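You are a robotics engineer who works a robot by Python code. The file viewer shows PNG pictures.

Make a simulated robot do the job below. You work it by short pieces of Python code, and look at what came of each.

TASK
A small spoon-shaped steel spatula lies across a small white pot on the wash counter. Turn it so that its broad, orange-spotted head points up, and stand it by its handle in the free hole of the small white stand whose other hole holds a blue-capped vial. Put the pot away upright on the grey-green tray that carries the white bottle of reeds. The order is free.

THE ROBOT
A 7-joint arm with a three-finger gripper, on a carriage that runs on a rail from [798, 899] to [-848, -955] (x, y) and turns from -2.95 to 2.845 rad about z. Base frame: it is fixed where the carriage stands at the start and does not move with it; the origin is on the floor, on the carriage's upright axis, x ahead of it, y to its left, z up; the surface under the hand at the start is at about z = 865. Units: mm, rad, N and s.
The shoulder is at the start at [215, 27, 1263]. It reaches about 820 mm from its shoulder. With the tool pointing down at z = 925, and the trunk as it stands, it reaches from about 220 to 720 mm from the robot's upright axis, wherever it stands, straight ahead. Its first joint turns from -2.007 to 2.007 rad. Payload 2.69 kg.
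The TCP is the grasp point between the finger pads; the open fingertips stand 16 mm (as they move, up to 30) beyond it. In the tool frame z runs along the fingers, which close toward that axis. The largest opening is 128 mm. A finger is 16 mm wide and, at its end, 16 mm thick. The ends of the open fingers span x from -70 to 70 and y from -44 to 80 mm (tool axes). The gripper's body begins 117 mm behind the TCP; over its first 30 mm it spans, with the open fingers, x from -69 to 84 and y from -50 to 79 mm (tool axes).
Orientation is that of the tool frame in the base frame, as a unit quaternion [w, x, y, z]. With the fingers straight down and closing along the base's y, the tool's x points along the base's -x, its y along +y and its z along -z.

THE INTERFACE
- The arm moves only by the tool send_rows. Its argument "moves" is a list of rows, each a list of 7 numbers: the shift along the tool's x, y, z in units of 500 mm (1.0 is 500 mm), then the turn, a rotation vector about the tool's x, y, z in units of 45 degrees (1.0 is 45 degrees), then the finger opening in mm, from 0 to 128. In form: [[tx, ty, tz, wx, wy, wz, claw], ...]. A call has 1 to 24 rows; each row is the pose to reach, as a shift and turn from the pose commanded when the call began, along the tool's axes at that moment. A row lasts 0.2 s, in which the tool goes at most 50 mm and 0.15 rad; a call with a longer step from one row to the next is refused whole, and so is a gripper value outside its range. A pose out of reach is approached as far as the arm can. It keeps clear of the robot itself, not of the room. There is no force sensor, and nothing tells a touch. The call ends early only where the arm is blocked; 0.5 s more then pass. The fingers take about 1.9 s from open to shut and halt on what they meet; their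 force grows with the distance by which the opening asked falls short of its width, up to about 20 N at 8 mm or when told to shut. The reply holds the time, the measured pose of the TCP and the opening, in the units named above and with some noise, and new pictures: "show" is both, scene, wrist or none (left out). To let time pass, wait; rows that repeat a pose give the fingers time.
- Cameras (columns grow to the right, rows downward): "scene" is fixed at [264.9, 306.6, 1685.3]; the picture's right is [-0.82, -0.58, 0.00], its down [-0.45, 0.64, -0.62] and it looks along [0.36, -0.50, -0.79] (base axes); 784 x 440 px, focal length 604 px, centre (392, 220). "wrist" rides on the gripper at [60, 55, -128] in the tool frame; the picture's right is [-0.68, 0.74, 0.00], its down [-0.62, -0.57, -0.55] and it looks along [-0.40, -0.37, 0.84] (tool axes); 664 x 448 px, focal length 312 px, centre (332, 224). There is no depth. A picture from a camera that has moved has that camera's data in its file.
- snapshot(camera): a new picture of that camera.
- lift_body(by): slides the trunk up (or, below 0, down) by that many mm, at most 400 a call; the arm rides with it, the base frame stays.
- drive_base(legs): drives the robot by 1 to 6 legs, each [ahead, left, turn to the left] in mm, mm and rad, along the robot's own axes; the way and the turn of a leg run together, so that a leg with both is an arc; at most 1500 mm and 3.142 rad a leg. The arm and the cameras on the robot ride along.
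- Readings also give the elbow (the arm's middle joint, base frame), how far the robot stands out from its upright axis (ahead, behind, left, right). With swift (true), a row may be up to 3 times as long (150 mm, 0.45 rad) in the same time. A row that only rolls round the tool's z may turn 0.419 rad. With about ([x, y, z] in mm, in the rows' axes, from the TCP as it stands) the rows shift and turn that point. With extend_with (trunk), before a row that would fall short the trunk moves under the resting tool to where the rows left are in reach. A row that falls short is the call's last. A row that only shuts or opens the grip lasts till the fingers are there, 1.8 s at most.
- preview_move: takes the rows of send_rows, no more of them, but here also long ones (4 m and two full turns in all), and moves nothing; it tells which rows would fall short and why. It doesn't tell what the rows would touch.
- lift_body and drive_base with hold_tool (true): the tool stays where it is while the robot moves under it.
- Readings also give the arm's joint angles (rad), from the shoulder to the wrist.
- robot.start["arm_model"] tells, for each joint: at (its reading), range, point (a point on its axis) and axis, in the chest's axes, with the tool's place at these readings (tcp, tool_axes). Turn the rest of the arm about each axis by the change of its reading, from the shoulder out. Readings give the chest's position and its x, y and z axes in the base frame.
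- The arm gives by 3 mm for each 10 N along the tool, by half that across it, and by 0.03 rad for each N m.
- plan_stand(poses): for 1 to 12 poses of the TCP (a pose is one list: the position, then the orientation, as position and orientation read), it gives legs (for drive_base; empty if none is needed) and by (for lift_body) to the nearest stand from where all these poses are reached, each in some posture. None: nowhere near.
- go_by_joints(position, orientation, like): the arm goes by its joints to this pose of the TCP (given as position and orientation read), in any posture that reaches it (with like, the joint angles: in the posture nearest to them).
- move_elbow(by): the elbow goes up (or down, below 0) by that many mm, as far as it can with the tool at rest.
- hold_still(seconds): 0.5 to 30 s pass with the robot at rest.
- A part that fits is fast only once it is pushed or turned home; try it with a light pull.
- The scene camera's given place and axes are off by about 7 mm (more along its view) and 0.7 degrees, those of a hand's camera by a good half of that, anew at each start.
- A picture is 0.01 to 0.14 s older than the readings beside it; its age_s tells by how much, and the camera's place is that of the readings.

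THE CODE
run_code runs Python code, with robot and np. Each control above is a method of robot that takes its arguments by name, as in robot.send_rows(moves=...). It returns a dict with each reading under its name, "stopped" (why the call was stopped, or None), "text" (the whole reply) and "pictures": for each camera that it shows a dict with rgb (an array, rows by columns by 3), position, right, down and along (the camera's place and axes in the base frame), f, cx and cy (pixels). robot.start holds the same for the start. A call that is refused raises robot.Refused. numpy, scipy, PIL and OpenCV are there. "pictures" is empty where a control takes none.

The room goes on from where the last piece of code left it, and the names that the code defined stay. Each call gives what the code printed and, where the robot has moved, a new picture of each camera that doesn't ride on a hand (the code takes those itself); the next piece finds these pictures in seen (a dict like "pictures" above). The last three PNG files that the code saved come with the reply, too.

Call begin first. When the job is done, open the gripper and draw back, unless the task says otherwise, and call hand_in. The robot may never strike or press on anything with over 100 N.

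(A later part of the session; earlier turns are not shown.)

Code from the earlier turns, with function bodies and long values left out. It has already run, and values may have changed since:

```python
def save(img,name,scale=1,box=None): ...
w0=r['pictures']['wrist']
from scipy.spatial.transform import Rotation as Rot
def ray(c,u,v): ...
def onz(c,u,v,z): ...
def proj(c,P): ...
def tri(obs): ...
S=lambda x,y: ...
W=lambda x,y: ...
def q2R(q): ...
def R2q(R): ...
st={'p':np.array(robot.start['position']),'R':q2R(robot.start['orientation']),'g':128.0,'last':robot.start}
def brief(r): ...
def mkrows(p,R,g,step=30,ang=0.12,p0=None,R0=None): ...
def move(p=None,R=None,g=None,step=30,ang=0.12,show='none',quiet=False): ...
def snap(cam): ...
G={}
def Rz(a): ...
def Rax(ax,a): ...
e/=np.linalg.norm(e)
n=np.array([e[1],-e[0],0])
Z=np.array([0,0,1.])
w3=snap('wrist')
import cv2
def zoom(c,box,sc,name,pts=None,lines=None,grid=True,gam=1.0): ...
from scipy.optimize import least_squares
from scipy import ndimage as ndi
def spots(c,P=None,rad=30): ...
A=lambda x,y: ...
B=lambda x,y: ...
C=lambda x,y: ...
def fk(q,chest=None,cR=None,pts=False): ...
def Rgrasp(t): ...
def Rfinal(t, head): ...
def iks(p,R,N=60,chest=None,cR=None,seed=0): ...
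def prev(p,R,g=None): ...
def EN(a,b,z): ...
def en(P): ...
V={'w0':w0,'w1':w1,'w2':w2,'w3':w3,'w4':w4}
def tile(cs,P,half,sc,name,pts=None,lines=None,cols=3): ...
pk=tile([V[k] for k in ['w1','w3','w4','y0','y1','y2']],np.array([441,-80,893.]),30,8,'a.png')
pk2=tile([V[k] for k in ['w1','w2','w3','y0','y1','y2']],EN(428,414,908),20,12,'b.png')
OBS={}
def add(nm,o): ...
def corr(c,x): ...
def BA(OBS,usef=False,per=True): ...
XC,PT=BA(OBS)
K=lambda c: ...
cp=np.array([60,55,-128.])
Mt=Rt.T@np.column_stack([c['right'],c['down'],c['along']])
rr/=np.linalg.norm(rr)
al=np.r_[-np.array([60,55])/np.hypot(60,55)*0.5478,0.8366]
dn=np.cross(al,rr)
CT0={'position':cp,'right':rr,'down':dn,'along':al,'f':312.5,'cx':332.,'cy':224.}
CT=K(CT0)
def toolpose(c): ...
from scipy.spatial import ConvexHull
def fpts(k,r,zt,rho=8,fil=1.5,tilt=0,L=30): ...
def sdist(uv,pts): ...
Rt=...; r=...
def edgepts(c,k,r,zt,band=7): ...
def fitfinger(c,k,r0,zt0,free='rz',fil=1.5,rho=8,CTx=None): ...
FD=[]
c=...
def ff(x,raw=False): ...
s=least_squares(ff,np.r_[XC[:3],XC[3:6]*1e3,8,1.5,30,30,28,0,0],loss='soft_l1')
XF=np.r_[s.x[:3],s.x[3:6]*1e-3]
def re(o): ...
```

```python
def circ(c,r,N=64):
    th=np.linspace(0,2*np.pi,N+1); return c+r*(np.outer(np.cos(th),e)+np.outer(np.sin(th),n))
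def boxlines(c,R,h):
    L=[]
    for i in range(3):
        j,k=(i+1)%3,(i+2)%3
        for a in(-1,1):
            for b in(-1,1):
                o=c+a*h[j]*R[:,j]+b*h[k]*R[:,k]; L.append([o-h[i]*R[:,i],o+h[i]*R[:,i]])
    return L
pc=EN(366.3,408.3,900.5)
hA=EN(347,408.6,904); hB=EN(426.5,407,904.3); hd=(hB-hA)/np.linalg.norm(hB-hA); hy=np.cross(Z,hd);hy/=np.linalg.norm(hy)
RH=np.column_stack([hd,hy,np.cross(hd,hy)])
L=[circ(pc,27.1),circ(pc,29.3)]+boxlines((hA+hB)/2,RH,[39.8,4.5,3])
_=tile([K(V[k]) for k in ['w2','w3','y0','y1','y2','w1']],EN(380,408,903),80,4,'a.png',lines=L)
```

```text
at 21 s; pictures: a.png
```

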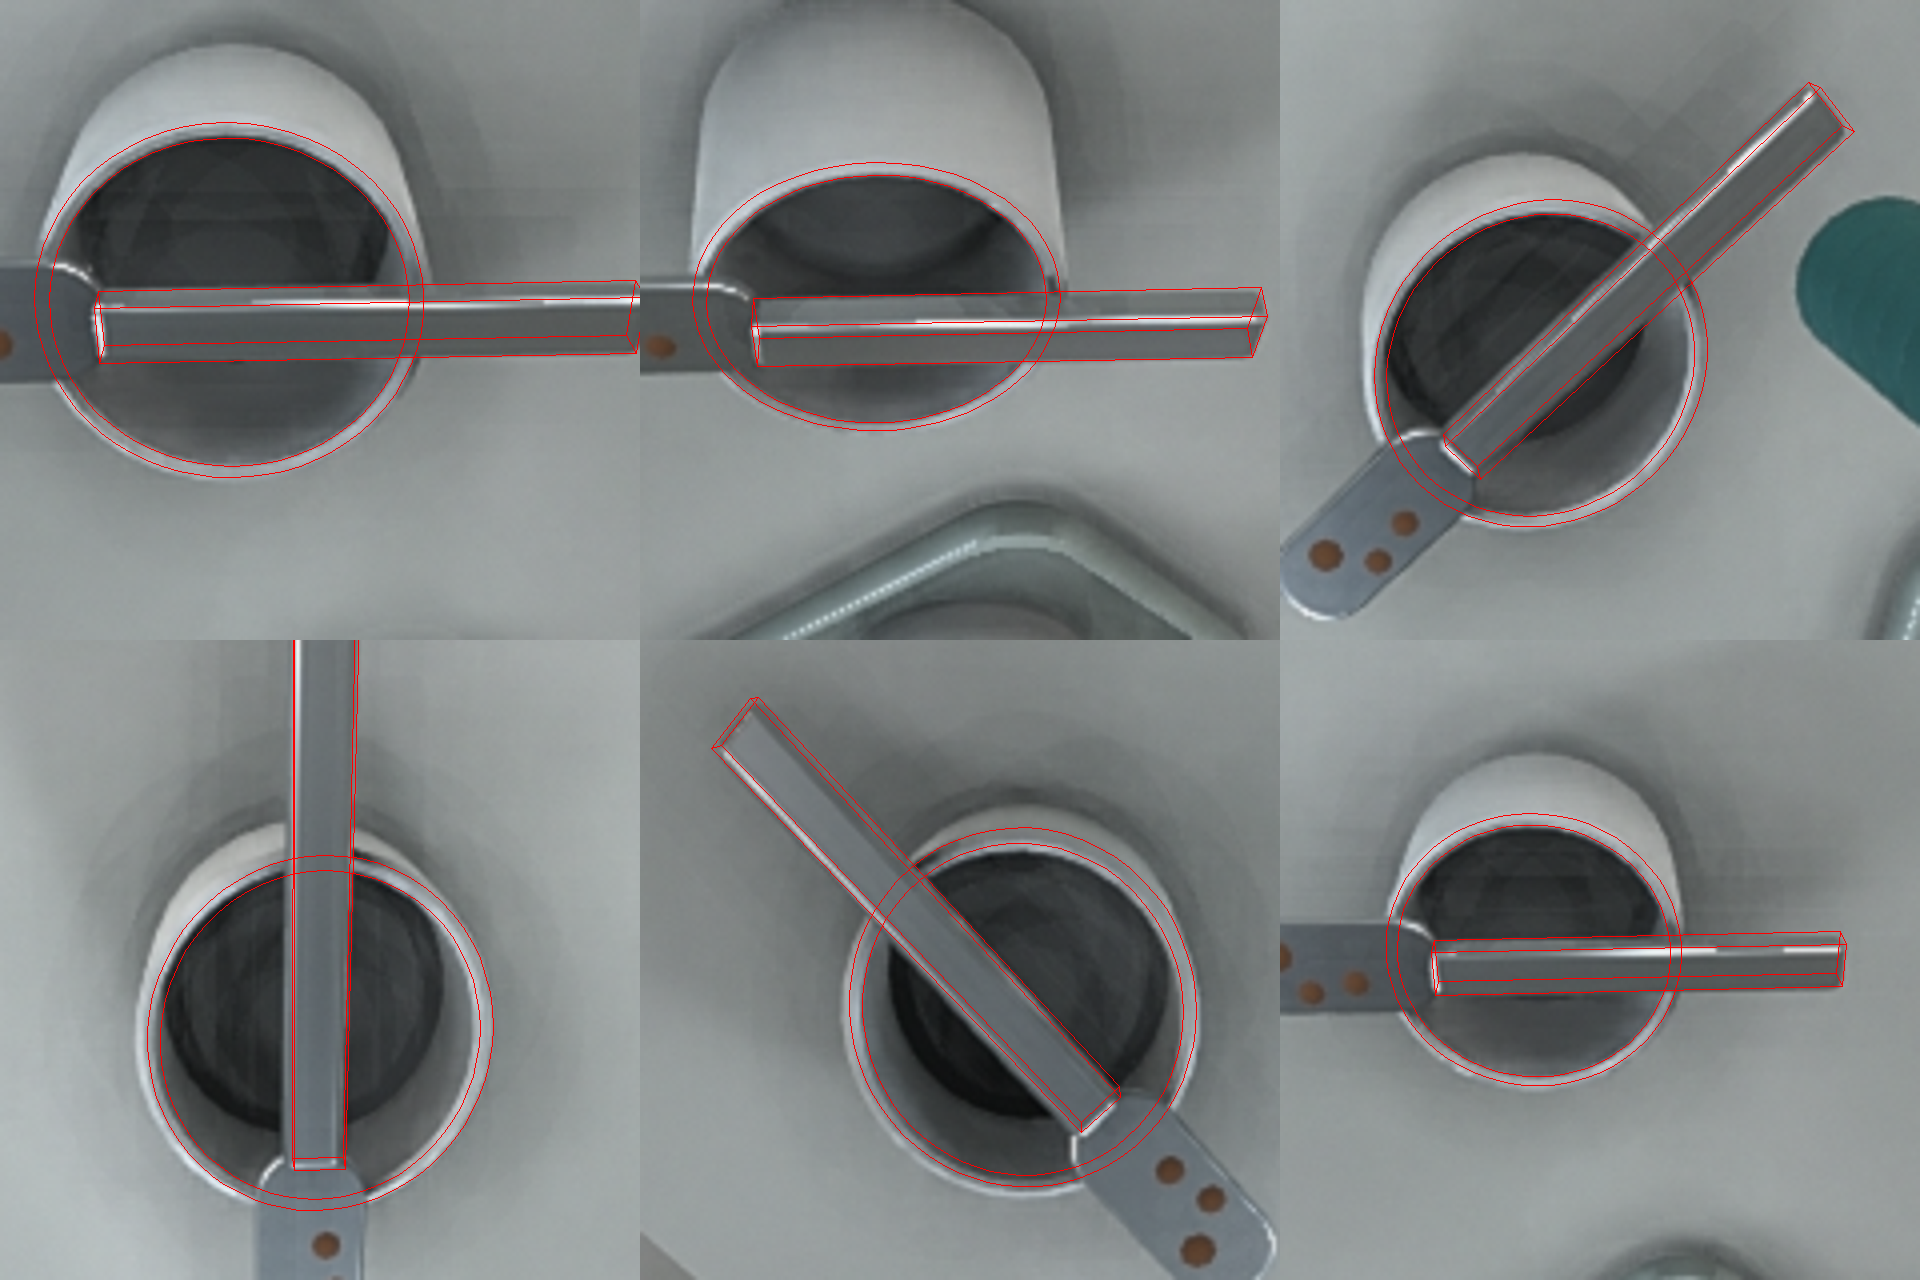

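```python
def refine_cam(c,known,xc=None):
    xc=XC if xc is None else xc
    def f(d):
        C=corr(c,xc+np.r_[d[:3],d[3:]*1e-3,0]); return np.r_[np.ravel([proj(C,P)-[u,v] for P,u,v in known])/.2,d[:3]/.4,d[3:]/1.2]
    d=least_squares(f,np.zeros(6)).x; return corr(c,xc+np.r_[d[:3],d[3:]*1e-3,0])
VC={}
for k,c in V.items():
    VC[k]=refine_cam(c,[(PT[nm],u,v) for nm,l in OBS.items() for cc,u,v in l if cc is c])
def rimfit(cams,c0,r0,skip=True):
    x=np.r_[c0,r0]
    for it in range(3):
        data=[]
        for C in cams:
            im=C['rgb'].astype(float).mean(2)
            for th in np.radians(np.arange(0,360,4)):
                if skip and abs(np.sin(th))<.5: continue
                d=np.cos(th)*e+np.sin(th)*n; q=proj(C,x[:3]+x[3]*d); q2=proj(C,x[:3]+(x[3]+1)*d); nn=(q2-q)/np.linalg.norm(q2-q)
                tt=np.arange(-3,3.01,.2); pr=ndi.map_coordinates(im,[q[1]+tt*nn[1]-.5,q[0]+tt*nn[0]-.5],order=3); gr=np.gradient(pr); j=gr.argmax()
                if gr[j]>2.5 and 0<j<len(tt)-1: data.append((C,q+tt[j]*nn))
        s=least_squares(lambda x:[np.linalg.norm(onz(C,*q,x[2])-x[:3])-x[3] for C,q in data],x,loss='soft_l1',f_scale=.3); x=s.x
    print(en(x[:3]),x[3],np.std(s.fun),len(data)); return x
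xr=rimfit([VC[k] for k in ['w1','w2','w3','y0','y1','y2']],pc,27.1)
def re2(o): return [([VC[k] for k in V if V[k] is c][0],u,v) for c,u,v in o]
for nm,o in [('end far top',[A(1415,710),B(1495,617),C(1330,601),pk2(232,820),pk2(712,838)]),('end near top',[A(1437,640),B(1506,525),C(1336,524),pk2(135,692),pk2(530,838)]),('end near bottom',[A(1428,595),B(1495,494),C(1328,497)]),('neck near top',[A(541,657),B(543,540),C(512,533)]),('neck far top',[A(549,722),B(553,630),C(522,615)])]:
    P,res=tri(re2(o)); print(nm,en(P),res)
# clearance of fingers to the pot wall (cylinder shell), pot centre at origin, rim z=0
def clear(t,e0,depth,g,lat=None):
    T=np.radians(t); R=np.array([[np.cos(T),0,np.sin(T)],[0,-1,0],[np.sin(T),0,-np.cos(T)]])
    # finger 2 tip centre is 'depth' below the handle's mid plane (z=3); tool axis crosses the mid plane at e0
    r=g/2+8; out=[]
    zc=-depth-r*.866*np.tan(T)*1.0
    for k in range(3):
        P=fpts(k,r,0,7.9,3,0,L=30); P=np.vstack([P]+[P[60:120]-[0,0,s] for s in np.arange(1,25,1.)])
        P=P+[0,-4.1 if lat is None else lat,depth+16.6*.866*np.tan(T)]
        Wp=P@R.T+[e0,0,3]; rho=np.hypot(Wp[:,0],Wp[:,1])
        d=np.where(Wp[:,2]>0,np.hypot(np.maximum(0,np.maximum(27.2-rho,rho-29.5)),Wp[:,2]),np.where(rho<27.2,27.2-rho,-np.minimum(rho-27.2,-Wp[:,2])))
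        out.append(d.min())
    return np.array(out)
for t in (0,10,15,20,25,30,35):
    for depth in (2.5,4,6):
        b=max([(clear(t,e0,depth,21).min(),e0) for e0 in np.arange(-6,8,.5)])
        print(t,depth,'e0',b[1],clear(t,b[1],depth,21),clear(t,b[1],depth,17.3))
```

```text
[366.18 407.24 901.69] 27.017219496458907 0.549071315435513 359
end far top [426.25 411.02 907.67] [[0.1, -0.2], [-0.5, 0.0], [-0.1, 0.2], [0.7, -0.1], [-0.6, -0.0]]
end near top [426.13 402.78 907.11] [[0.2, -0.1], [-0.2, -0.1], [-0.0, -0.2], [0.8, 0.3], [-0.3, 0.4]]
end near bottom [426.07 402.11 902.59] [[0.6, 0.0], [-0.6, 0.1], [-0.0, -0.0]]
neck near top [346.99 403.26 908.  ] [[-0.1, 0.0], [0.1, -0.3], [-0.0, 0.2]]
neck far top [347.14 411.96 907.63] [[0.2, -0.0], [0.1, 0.0], [-0.3, 0.0]]
0 2.5 e0 0.0 [5.64 0.79 0.79] [7.36 1.79 1.79]
0 4 e0 0.5 [ 5.19 -0.12 -0.12] [7.02 0.77 1.22]
0 6 e0 0.5 [ 4.89 -1.15 -0.94] [6.74 0.   0.64]
10 2.5 e0 3.5 [4.59 0.82 1.13] [6.33 1.02 2.9 ]
10 4 e0 1.5 [ 4.75 -0.21 -0.24] [6.58 0.34 1.54]
10 6 e0 0.5 [ 4.83 -1.22 -0.85] [ 6.67 -0.29  0.81]
15 2.5 e0 3.5 [4.29 0.86 1.03] [6.05 1.02 2.79]
15 4 e0 2.0 [ 4.55 -0.22  0.08] [6.35 0.12 1.82]
15 6 e0 0.0 [ 4.8  -1.03 -1.21] [ 6.63 -0.12  0.37]
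20 2.5 e0 3.5 [4.07 0.79 0.82] [5.81 0.92 2.59]
20 4 e0 2.5 [ 4.22 -0.2   0.08] [ 5.97 -0.1   1.89]
20 6 e0 0.5 [ 4.55 -1.22 -1.11] [ 6.35 -0.6   0.53]
25 2.5 e0 3.5 [3.76 0.6  0.42] [5.47 0.71 2.2 ]
25 4 e0 2.5 [ 3.88 -0.28 -0.16] [ 5.61 -0.13  1.56]
25 6 e0 1.0 [ 4.1  -1.27 -0.96] [ 5.85 -0.93  0.47]
30 2.5 e0 4.0 [3.05 0.1  0.19] [4.67 0.13 2.  ]
30 4 e0 2.5 [ 3.39 -0.5  -0.65] [ 5.04 -0.36  0.99]
30 6 e0 1.0 [ 3.6  -1.49 -1.42] [ 5.27 -1.15 -0.04]
35 2.5 e0 4.5 [ 2.04 -0.24 -0.13] [ 3.57 -0.25  1.63]
35 4 e0 3.0 [ 2.38 -0.88 -0.9 ] [ 3.93 -0.79  0.65]
35 6 e0 1.5 [ 2.56 -1.86 -1.65] [ 4.13 -1.7  -0.24]
at 21 s; pictures: none, as the robot has not moved
```

```python
P,res=tri(re2([pk(238,296),pk(1130,262),pk(263,768)])); print('hole floor',en(P),res)
P,res=tri(re2([W(824,244),(w3,1040/2,402/2)])) if False else (None,None)
P,res=tri([(VC['w0'],783/2,594/2),(VC['w1'],952/2,729/2),(VC['w3'],940/2,504/2)]); print('sink corner',en(P),res)
P,res=tri([(VC['w0'],353/2,277/2),(VC['w1'],397/2,327/2),(VC['w3'],349/2,193/2),(VC['w4'],330.5,189)]); print('plate corner',en(P),res)
hA=EN(347,407.6,904.7); hB=EN(426.2,406.9,904.7); hd=(hB-hA)/np.linalg.norm(hB-hA)
def Rgrasp(t):
    t=np.radians(t); z=np.sin(t)*hd-np.cos(t)*Z; x=np.cos(t)*hd+np.sin(t)*Z
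    return np.column_stack([x,np.cross(z,x),z])
TT=18; RG=Rgrasp(TT)
r=move(g=40)
prev(EN(350,403,1000),RG)
r=move(p=EN(350,403,1000),R=RG,ang=0.06)
print(r['text'])
for h in (-75,-85,-95):
    print(h); prev([440,-50,1030],Rfinal(TT,h))
```

```text
hole floor [225.57 385.84 870.23] [[0.5, -0.4], [-0.2, 0.7], [-0.4, -0.0]]
sink corner [582.56 719.51 860.66] [[0.6, -0.4], [-0.1, -0.2], [-0.7, 0.5]]
plate corner [256.88 409.17 866.6 ] [[-0.3, 0.1], [-0.8, 0.6], [0.8, -0.7], [0.5, -0.4]]
t 22.2 pos [518.4, -13.2, 1000.7] err [0.7  2.15 0.7 ] rot err deg [ 0.45 -0.17  0.16] g 39.3 stopped None 
  J [-0.278, 0.466, 0.656, 2.15, -0.075, 0.387, 1.993] elbow [410.5, 2.0, 1489.0]
PREVIEW every row is in reach
t 23.9 pos [534.8, -7.0, 999.5] err [ 1.12  2.56 -0.5 ] rot err deg [-0.   -0.04 -0.1 ] g 39.8 stopped None 
  J [-0.387, 0.84, 0.686, 2.199, 0.972, 0.398, 0.71] elbow [396.0, -31.8, 1483.3]
time: 23.9
position: [534.8, -7.0, 999.5]
orientation: [-0.064, 0.901, 0.405, 0.143]
gripper_width: 39.8
joint angles: [-0.387, 0.84, 0.686, 2.199, 0.972, 0.398, 0.71]
elbow: [396.0, -31.8, 1483.3]
joints allow a turn about the tool's z of: [2.618, -4.014]
trunk travel left (down, up): [-900.0, 90.0]
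robot x, y, heading: [-1.0, 1.6, 0.004]
stands out: [1029.0, 1078.0, 1137.0, 1193.0]
chest position: [-1.4, -0.5, 1283.7]
chest axes: [[1.0, 0.0, 0.0], [0.0, 1.0, -0.0001], [0.0, 0.0001, 1.0]]
-75
PREVIEW every row is in reach
-85
PREVIEW every row is in reach
-95
PREVIEW every row is in reach
at 24 s; pictures: scene
```

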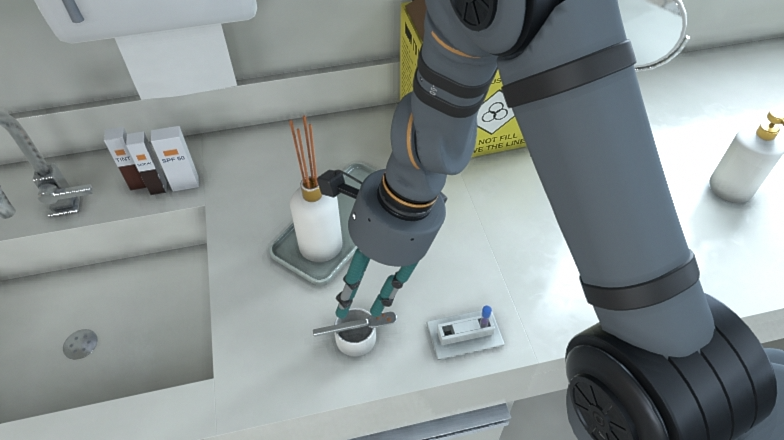

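```python
RF=Rfinal(TT,-85)
def slerp(Ra,Rb,f): return Ra@Rot.from_rotvec(Rot.from_matrix(Ra.T@Rb).as_rotvec()*f).as_matrix()
pa=EN(350,403,1030); pb=np.array([440,-55,1030.])
r=move(p=pa)
for f in (.25,.5,.75,1):
    r=move(p=pa+(pb-pa)*f,R=slerp(RG,RF,f),ang=0.07)
    if r['stopped']: break
print(r['text'])
V['f0']=snap('wrist'); save(V['f0']['rgb'],'a.png',2)
```

```text
t 24.7 pos [533.7, -7.7, 1029.3] err [ 0.02  1.86 -0.7 ] rot err deg [ 0.02 -0.03 -0.21] g 39.8 stopped None 
  J [-0.302, 0.723, 0.571, 2.244, 0.824, 0.433, 0.885] elbow [380.9, -31.7, 1506.2]
t 26.4 pos [510.5, -19.1, 1031.1] err [0.24 1.82 1.1 ] rot err deg [ 0.22 -0.12 -0.17] g 39.8 stopped None 
  J [-0.471, 0.667, 0.538, 2.224, -0.443, 0.349, 2.171] elbow [375.5, 38.3, 1511.6]
t 28.3 pos [488.0, -31.7, 1031.3] err [1.16 0.58 1.3 ] rot err deg [0.12 0.11 0.14] g 39.8 stopped None 
  J [-0.728, 0.737, 0.661, 2.164, -1.23, 0.672, 2.723] elbow [381.4, 102.8, 1488.5]
t 30.1 pos [464.1, -42.0, 1029.7] err [ 0.68  1.64 -0.3 ] rot err deg [-0.04 -0.13  0.13] g 39.8 stopped None 
  J [-0.859, 0.677, 0.888, 2.147, -1.6, 1.058, 2.889] elbow [402.9, 162.8, 1436.5]
t 32.0 pos [442.2, -53.2, 1031.9] err [2.2 1.8 1.9] rot err deg [ 0.37 -0.03  0.04] g 39.8 stopped None 
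  J [-0.897, 0.567, 1.197, 2.117, -1.801, 1.438, 2.906] elbow [422.4, 211.5, 1357.1]
time: 32.0
position: [442.2, -53.2, 1031.9]
orientation: [0.432, 0.548, 0.598, -0.395]
gripper_width: 39.8
joint angles: [-0.897, 0.567, 1.197, 2.117, -1.801, 1.438, 2.906]
elbow: [422.4, 211.5, 1357.1]
joints allow a turn about the tool's z of: [0.698, -5.934]
trunk travel left (down, up): [-900.0, 90.0]
robot x, y, heading: [-1.0, 1.6, 0.004]
stands out: [1029.0, 1078.0, 1137.0, 1193.0]
chest position: [-1.4, -0.9, 1283.7]
chest axes: [[1.0, 0.0, 0.0], [0.0, 1.0, 0.0002], [0.0, -0.0002, 1.0]]
at 32 s; pictures: scene, a.png
```

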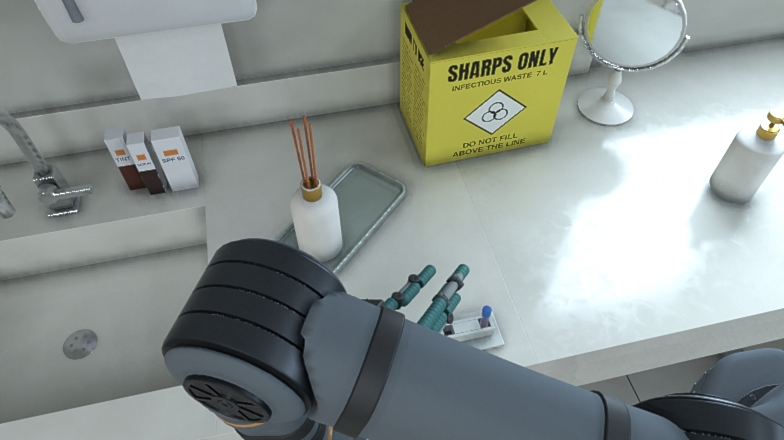

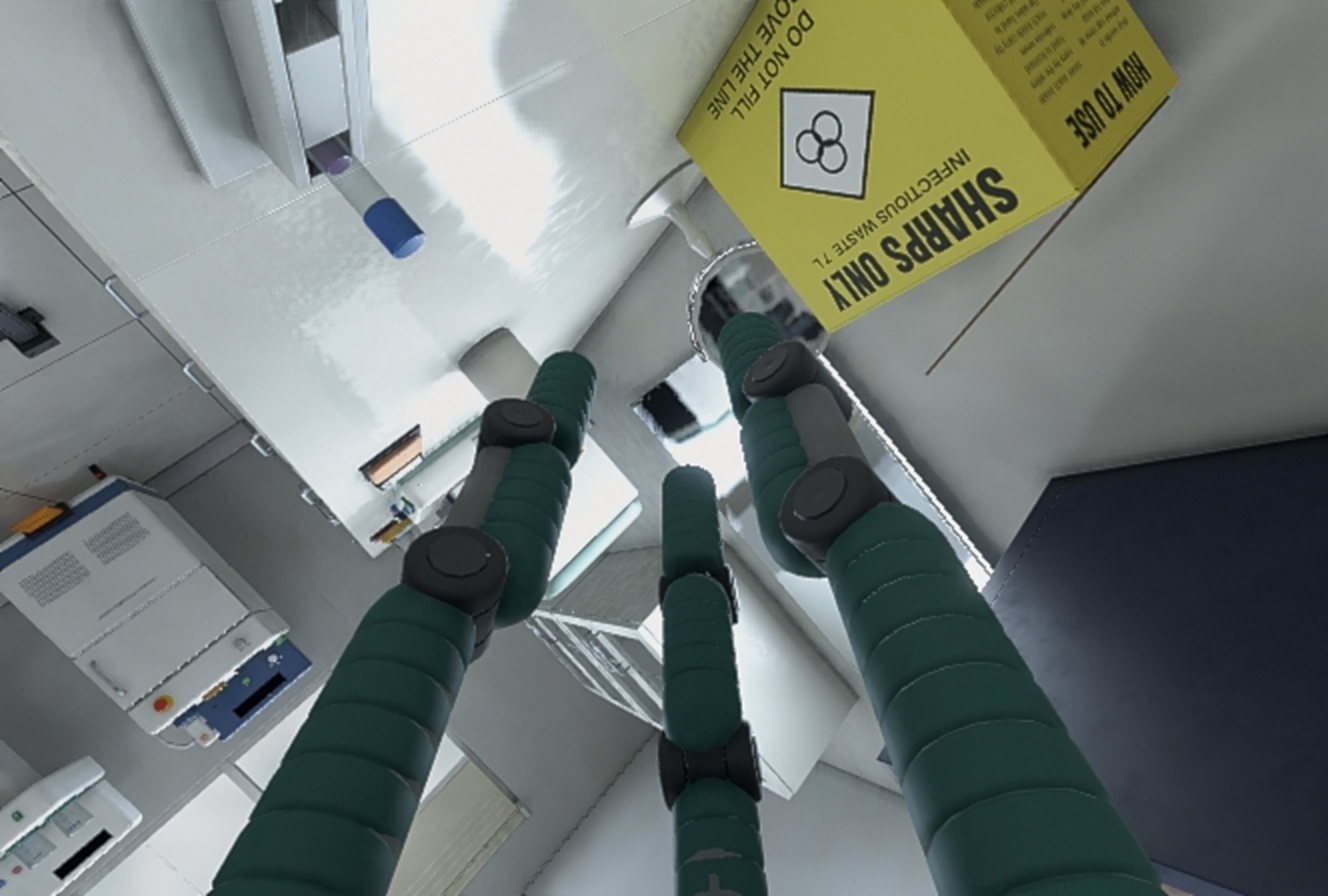

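```python
RF=Rfinal(TT,-92)
prev([438,-62,935],RF)
r=move(p=[438,-62,975],R=RF,step=15,ang=0.05)
print(r['text'])
V['f1']=snap('wrist'); 
HL=[[PT['h1'],PT['h2'],PT['h3'],PT['h4'],PT['h1']]]
zoom(K(V['f1']),(100,0,400,220),5,'a.png',lines=HL)
r=move(p=[438,-62,1030],step=20)
```

```text
PREVIEW every row is in reach
t 33.3 pos [438.4, -60.5, 977.1] err [0.4 1.5 2.1] rot err deg [0.24 0.25 0.01] g 39.8 stopped None 
  J [-0.843, 0.539, 1.395, 1.857, -1.682, 1.445, 2.831] elbow [438.0, 203.2, 1295.9]
time: 33.3
position: [438.4, -60.5, 977.1]
orientation: [0.406, 0.582, 0.564, -0.423]
gripper_width: 39.8
joint angles: [-0.843, 0.539, 1.395, 1.857, -1.682, 1.445, 2.831]
elbow: [438.0, 203.2, 1295.9]
joints allow a turn about the tool's z of: [0.175, -5.76]
trunk travel left (down, up): [-900.0, 90.0]
robot x, y, heading: [-1.0, 1.6, 0.004]
stands out: [1029.0, 1078.0, 1137.0, 1193.0]
chest position: [-1.7, -0.7, 1283.7]
chest axes: [[1.0, 0.0, 0.0002], [0.0, 1.0, 0.0], [-0.0002, 0.0, 1.0]]
t 34.5 pos [438.1, -59.9, 1029.6] err [ 0.1  2.1 -0.4] rot err deg [ 0.06 -0.05  0.14] g 39.8 stopped None 
  J [-0.855, 0.555, 1.204, 2.023, -1.686, 1.454, 2.808] elbow [432.4, 199.5, 1353.1]
at 34 s; pictures: scene, a.png
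```

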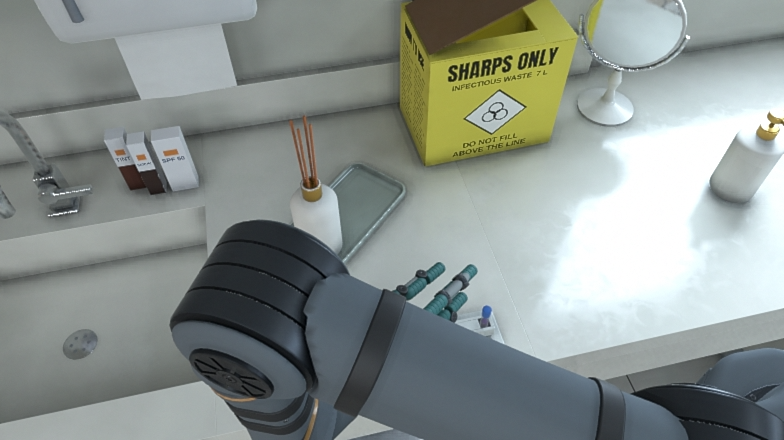

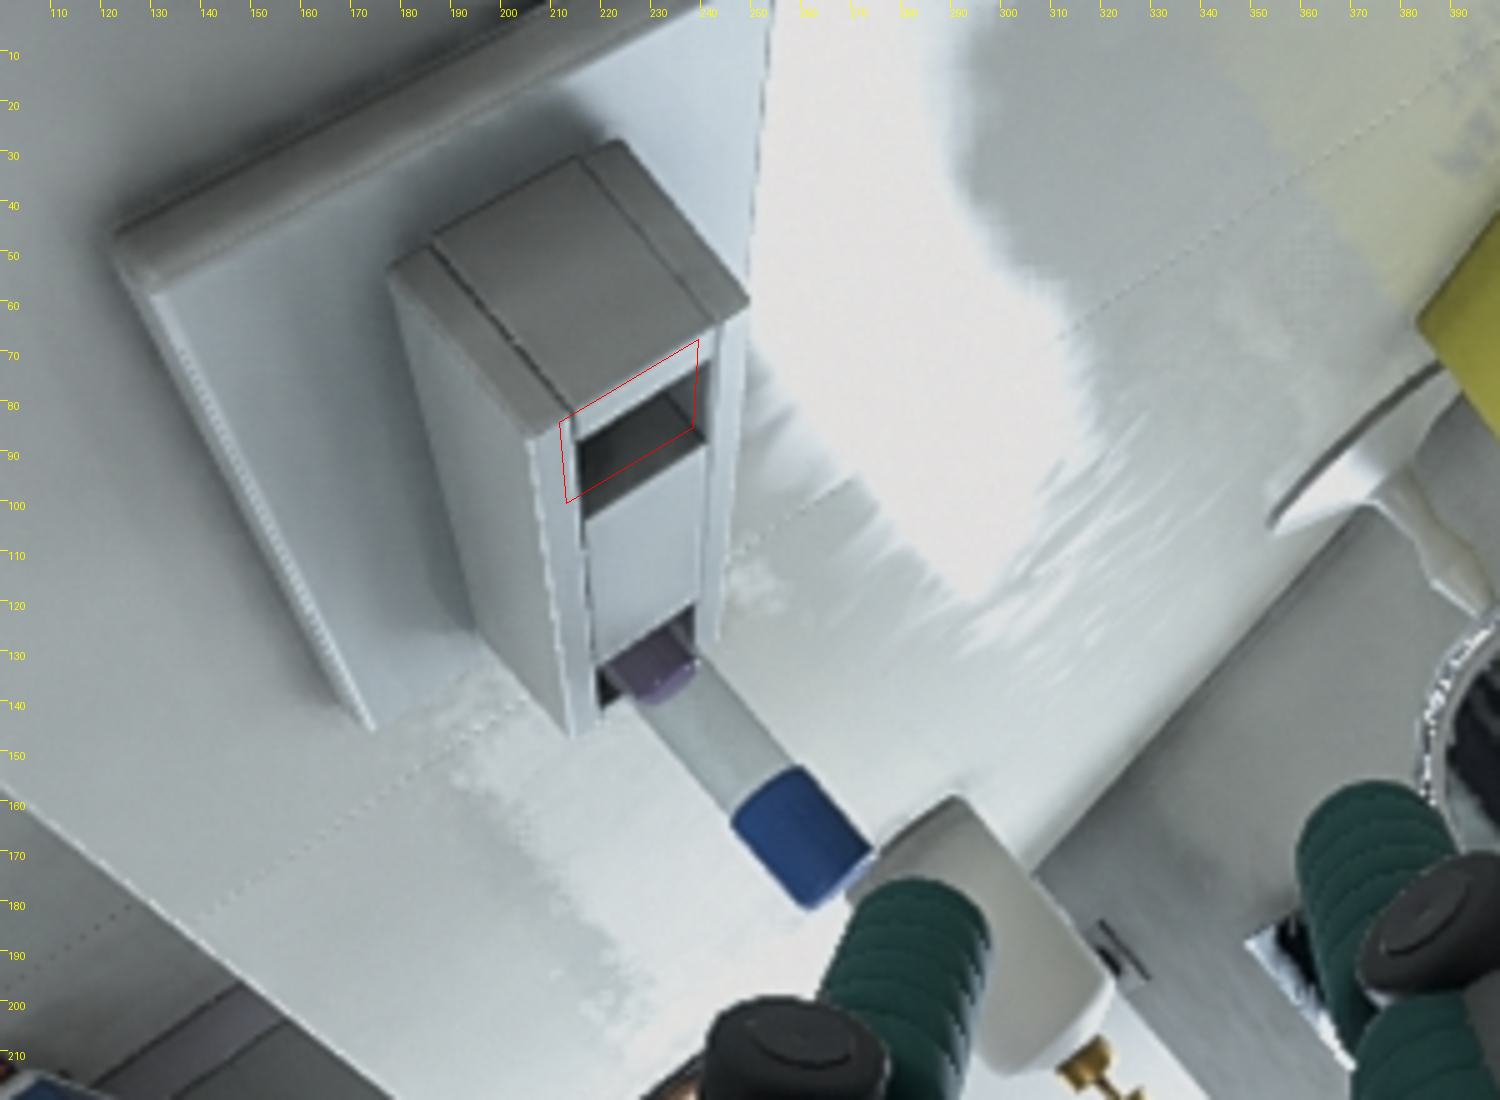

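```python
for nm,(x,y) in {'h2':(577,442),'h3':(711,361),'h4':(706,441),'h1':(584,520)}.items(): add(nm,(V['f1'],100+x/5,y/5))
XC,PT=BA(OBS); print(corr(CT0,XC)['position'],XF[:3])
for f in (.75,.5,.25,0):
    r=move(p=pa+(pb-pa)*f,R=slerp(RG,RF,f),ang=0.07)
    if r['stopped']: break
r=move(p=EN(350,403,985),g=30)
V['g0']=snap('wrist'); save(V['g0']['rgb'],'a.png',2)
```

```text
cam [-2.07 -6.29  4.52  4.96  4.05 -2.68  0.  ] sd [ 0.41  0.53  0.58  1.79  1.64  1.92 10.  ] rms 0.15302436661653587 cost 25.896319573010192
h1 [425.79 -80.6  888.48] en [225.01 370.35 888.48] sd [0.35 0.41 0.53]
h2 [436.21 -68.64 888.59] en [240.87 370.1  888.59] sd [0.31 0.37 0.52]
h3 [448.05 -78.96 888.8 ] en [241.13 385.8  888.8 ] sd [0.29 0.39 0.53]
h4 [437.63 -91.03 888.5 ] en [225.19 386.14 888.5 ] sd [0.31 0.43 0.53]
s0 [512.01 -35.79 906.46] en [316.   404.45 906.46] sd [0.22 0.25 0.52]
s1 [522.01 -36.6  906.49] en [322.1  412.42 906.49] sd [0.22 0.25 0.53]
s2 [526.52 -28.55 906.35] en [331.09 410.38 906.35] sd [0.22 0.23 0.53]
[[ 0.03 -0.49 -0.3   1.6  -0.46  0.47]
 [-0.09 -0.03  0.12  0.07 -0.37  0.55]
 [ 0.18 -0.02 -0.26 -0.04 -0.03  0.03]
 [ 0.12  0.42  0.21 -0.84  0.54 -0.03]
 [-0.19 -0.09  0.05  0.38 -0.37 -0.31]
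 [-0.01 -0.18 -0.16  0.31 -0.15  0.12]
 [-0.1   0.35  0.3  -0.91  0.39 -0.79]
 [ 0.11  0.18  0.09 -0.88  0.62 -0.17]
 [-0.04 -0.19 -0.03  0.4  -0.09  0.08]]
[  63.46   55.36 -120.77] [-1.04 -4.77  5.25]
t 36.2 pos [463.8, -42.7, 1029.8] err [ 0.38  0.94 -0.2 ] rot err deg [ 0.08 -0.03  0.06] g 39.8 stopped None 
  J [-0.827, 0.653, 0.906, 2.056, -1.457, 1.098, 2.768] elbow [411.1, 155.2, 1434.1]
t 38.1 pos [487.2, -30.7, 1030.7] err [0.36 1.58 0.7 ] rot err deg [ 0.04  0.23 -0.06] g 39.8 stopped None 
  J [-0.723, 0.733, 0.688, 2.091, -1.107, 0.733, 2.611] elbow [386.8, 101.4, 1478.4]
t 39.9 pos [510.0, -18.9, 1031.3] err [-0.26  2.02  1.3 ] rot err deg [-0.33  0.02  0.18] g 39.8 stopped None 
  J [-0.478, 0.67, 0.55, 2.192, -0.426, 0.4, 2.147] elbow [377.1, 38.0, 1513.5]
t 41.8 pos [534.4, -8.2, 1031.7] err [0.72 1.36 1.7 ] rot err deg [ 0.02 -0.17  0.14] g 39.8 stopped None 
  J [-0.286, 0.703, 0.567, 2.251, 0.836, 0.433, 0.871] elbow [378.5, -30.2, 1503.2]
t 42.6 pos [533.9, -9.5, 984.6] err [ 0.22  0.06 -0.4 ] rot err deg [ 0.23 -0.08  0.18] g 29.3 stopped None 
  J [-0.405, 0.871, 0.742, 2.178, 1.061, 0.389, 0.604] elbow [402.5, -38.3, 1469.7]
at 43 s; pictures: scene, a.png
```

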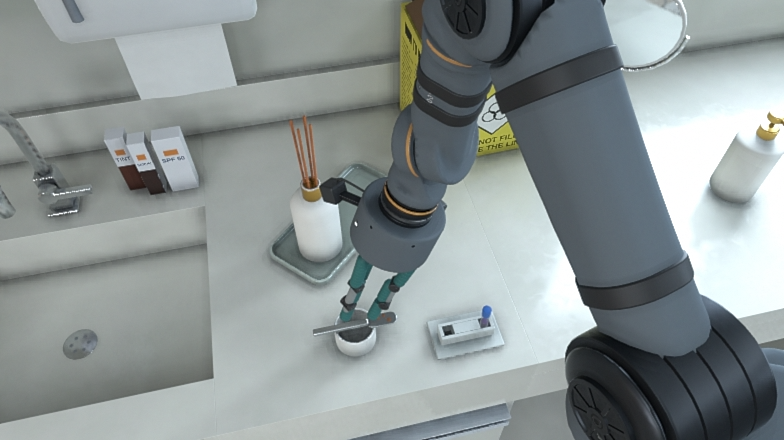

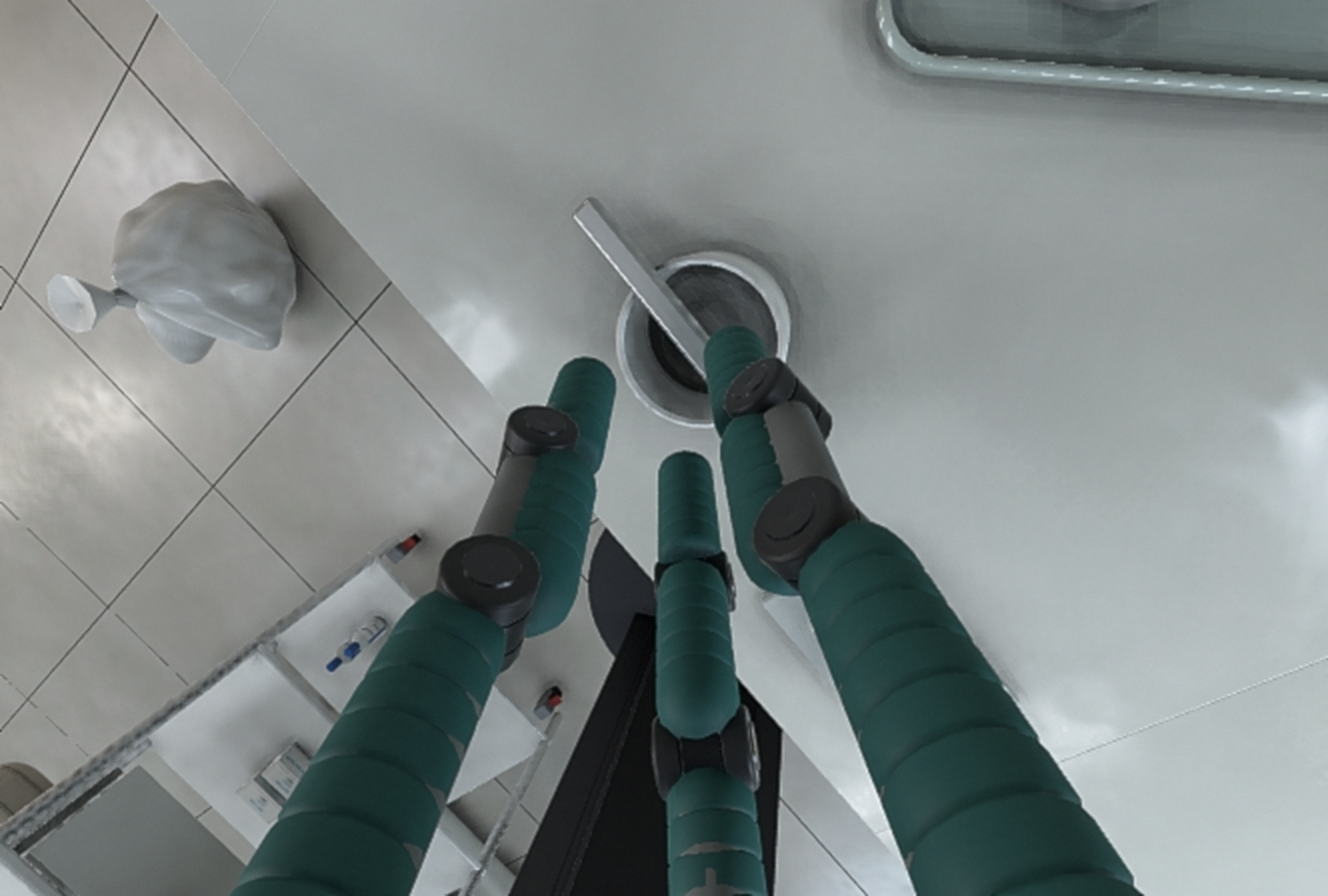

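```python
for k,c in V.items():
    kn=[(PT[nm],u,v) for nm,l in OBS.items() for cc,u,v in l if cc is c]
    VC[k]=refine_cam(c,kn) if kn else K(c)
xr=rimfit([VC[k] for k in ['w1','w2','w3','y0','y1','y2']],pc,27.1); pc=xr[:3]
Hc={}
for nm,o in [('eft',[A(1415,710),B(1495,617),C(1330,601),pk2(232,820),pk2(712,838)]),('ent',[A(1437,640),B(1506,525),C(1336,524),pk2(135,692),pk2(530,838)]),('enb',[A(1428,595),B(1495,494),C(1328,497)]),('nnt',[A(541,657),B(543,540),C(512,533)]),('nft',[A(549,722),B(553,630),C(522,615)])]:
    P,res=tri(re2(o)); Hc[nm]=P; print(nm,en(P),res)
hA=(Hc['nnt']+Hc['nft'])/2; hB=(Hc['eft']+Hc['ent'])/2; hA[2]=hB[2]=pc[2]+3.1; hd=(hB-hA)/np.linalg.norm(hB-hA); hy=np.cross(hd,Z)
RH=np.column_stack([hd,hy,Z]); RG=Rgrasp(TT); print(en(hA),en(hB),en(hy))
CF=corr(CT0,XF)
def fframe(C):
    M=np.column_stack([C['right'],C['down'],C['along']]); R=M@np.column_stack([CF['right'],CF['down'],CF['along']]).T
    return C['position']-R@CF['position'],R
ztip=lambda g:np.interp(g,[8,17,25,60,128],[27.67,28.6,29.33,29.58,16])
def tipcircles(C,g):
    p,R=fframe(C); return [p+fpts(k,g/2+8,ztip(g),7.9,3)[60:120]@R.T for k in range(3)]
X0=hA+hd*((pc-hA)@hd+3.3)
pG=X0-RG@np.array([0,4.1,21.1]); print('grasp finger frame',en(pG))
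def model(): return [circ(pc,27.),circ(pc,29.3)]+boxlines((hA+hB)/2,RH,[39.6,4.4,3])
def status(name,target,g):
    c=snap('wrist'); V[name]=c; C=K(c); p,R=fframe(C)
    print('finger frame',en(p),'minus target',en(p-target),'cmd-ff',en(st['p']-p),'rot',np.degrees(Rot.from_matrix(R@RG.T).as_rotvec()))
    return C,p,R
C_,p,R=status('g0',pG,30)
off=st['p']-p
r=move(p=pG+off+16*Z,g=21,step=10)
C_,p,R=status('g1',pG+16*Z,21)
zoom(C_,(240,70,420,250),7,'a.png',lines=model()+tipcircles(C_,21))
```

```text
[366.1  407.11 903.06] 27.082815166044373 0.5508494247983211 359
eft [426.31 410.94 909.  ] [[0.0, -0.2], [-0.5, -0.0], [-0.1, 0.2], [0.7, -0.1], [-0.6, -0.0]]
ent [426.19 402.68 908.43] [[0.1, -0.1], [-0.2, -0.1], [0.0, -0.2], [0.8, 0.3], [-0.3, 0.4]]
enb [426.14 402.02 903.87] [[0.5, 0.0], [-0.6, 0.0], [0.0, -0.0]]
nnt [346.85 403.14 909.33] [[-0.1, 0.0], [0.1, -0.3], [-0.0, 0.2]]
nft [347.01 411.85 908.98] [[0.2, -0.0], [0.1, 0.0], [-0.2, 0.0]]
[346.93 407.5  906.16] [426.25 406.81 906.16] [0.01 1.   0.  ]
grasp finger frame [362.84 403.26 926.22]
finger frame [351.95 403.19 984.49] minus target [-10.89  -0.07  58.27] cmd-ff [-1.95 -0.19  0.51] rot [-0.02 -0.02  0.46]
t 44.0 pos [541.5, -1.1, 943.1] err [0.47 0.41 0.37] rot err deg [ 0.23 -0.08  0.18] g 20.4 stopped None 
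  J [-0.525, 0.99, 0.908, 2.061, 1.197, 0.37, 0.469] elbow [417.6, -34.4, 1433.2]
finger frame [363.83 402.14 941.15] minus target [ 0.98 -1.12 -1.08] cmd-ff [-2.93  0.93  1.58] rot [-0.02  0.03  0.43]
at 44 s; pictures: scene, a.png
```

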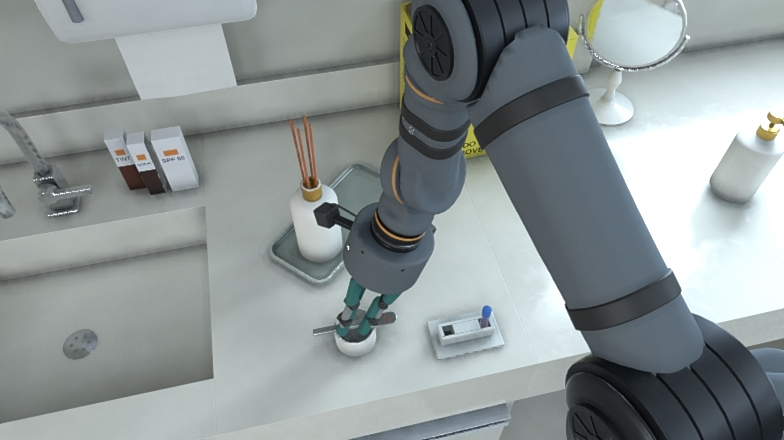

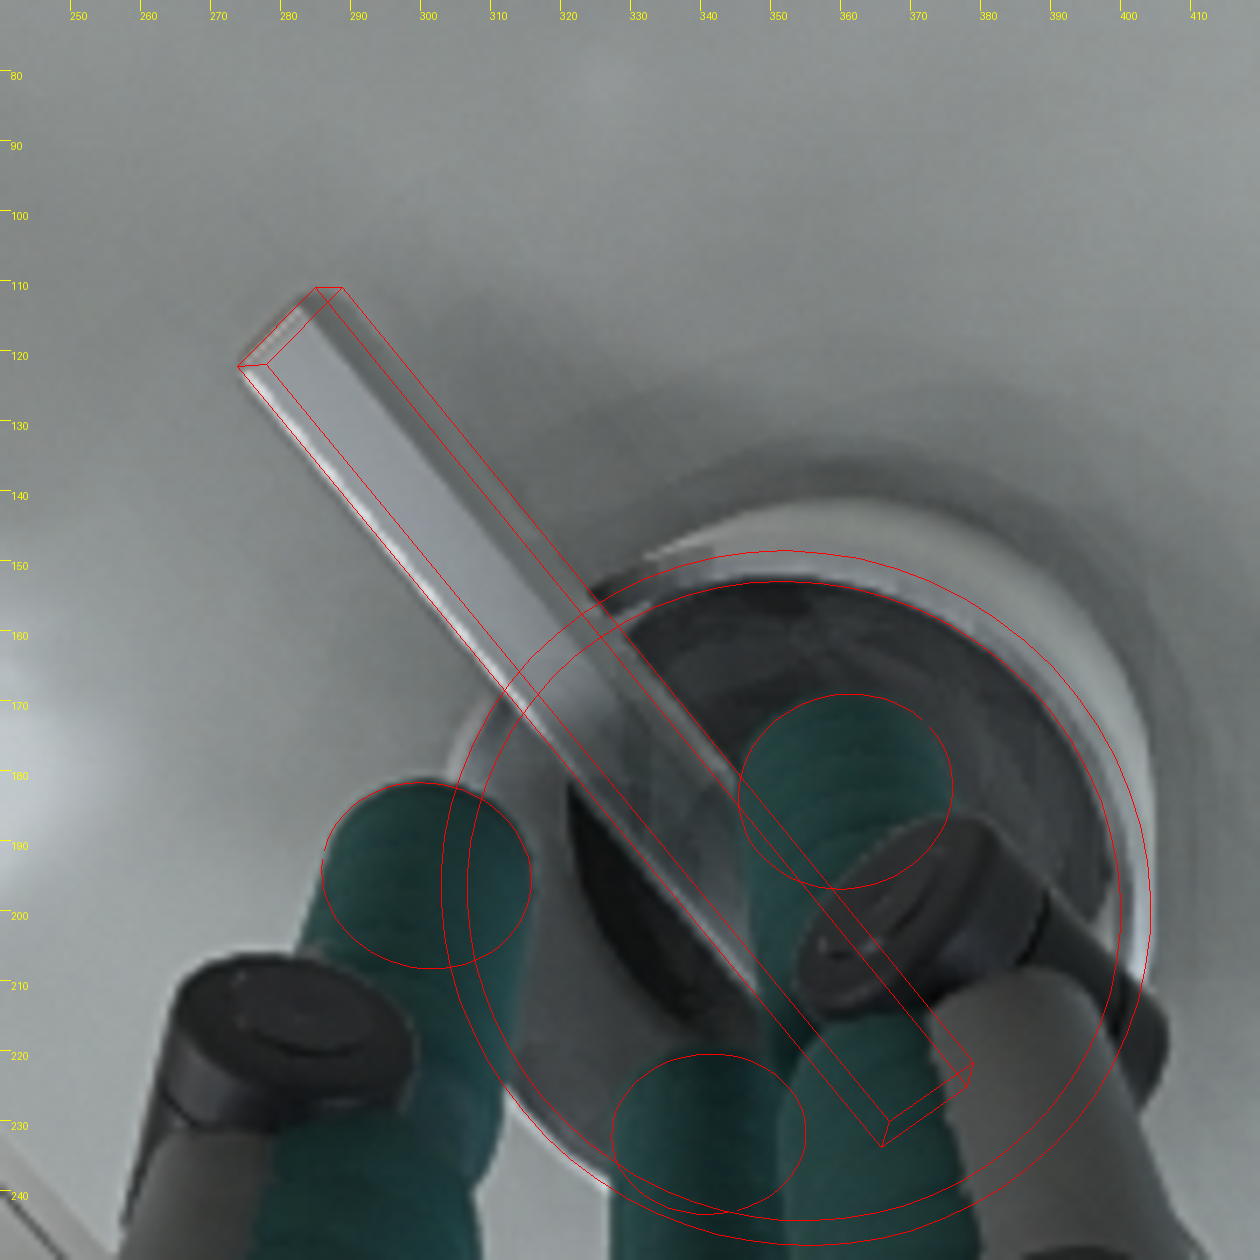

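```python
off=st['p']-p
r=move(p=pG+off+7*Z,step=4)
C_,p,R=status('g2',pG+7*Z,20.4)
off=st['p']-p
r=move(p=pG+off+0.3*Z,step=3)
C_,p,R=status('g3',pG,20.4)
zoom(C_,(240,70,420,250),7,'a.png',lines=model()+tipcircles(C_,20.4))
sc=snap('scene'); zoom(sc,(300,280,410,370),10,'b.png')
```

```text
t 44.8 pos [543.5, -0.3, 935.2] err [2.3  2.69 0.4 ] rot err deg [ 0.23 -0.08  0.18] g 20.4 stopped None 
  J [-0.538, 1.007, 0.935, 2.04, 1.211, 0.37, 0.452] elbow [422.1, -35.1, 1422.5]
finger frame [362.54 404.18 934.23] minus target [-0.3   0.92  1.  ] cmd-ff [-2.63  0.01  0.58] rot [-0.02  0.01  0.44]
t 45.6 pos [543.7, -1.4, 929.0] err [2.98 0.75 1.9 ] rot err deg [ 0.38 -0.15  0.23] g 20.4 stopped None 
  J [-0.555, 1.028, 0.962, 2.019, 1.227, 0.368, 0.429] elbow [419.9, -34.1, 1420.3]
finger frame [363.16 404.17 927.01] minus target [0.32 0.91 0.78] cmd-ff [-2.94 -0.9   0.09] rot [-0.04 -0.11  0.43]
at 46 s; pictures: scene, a.png, b.png
```

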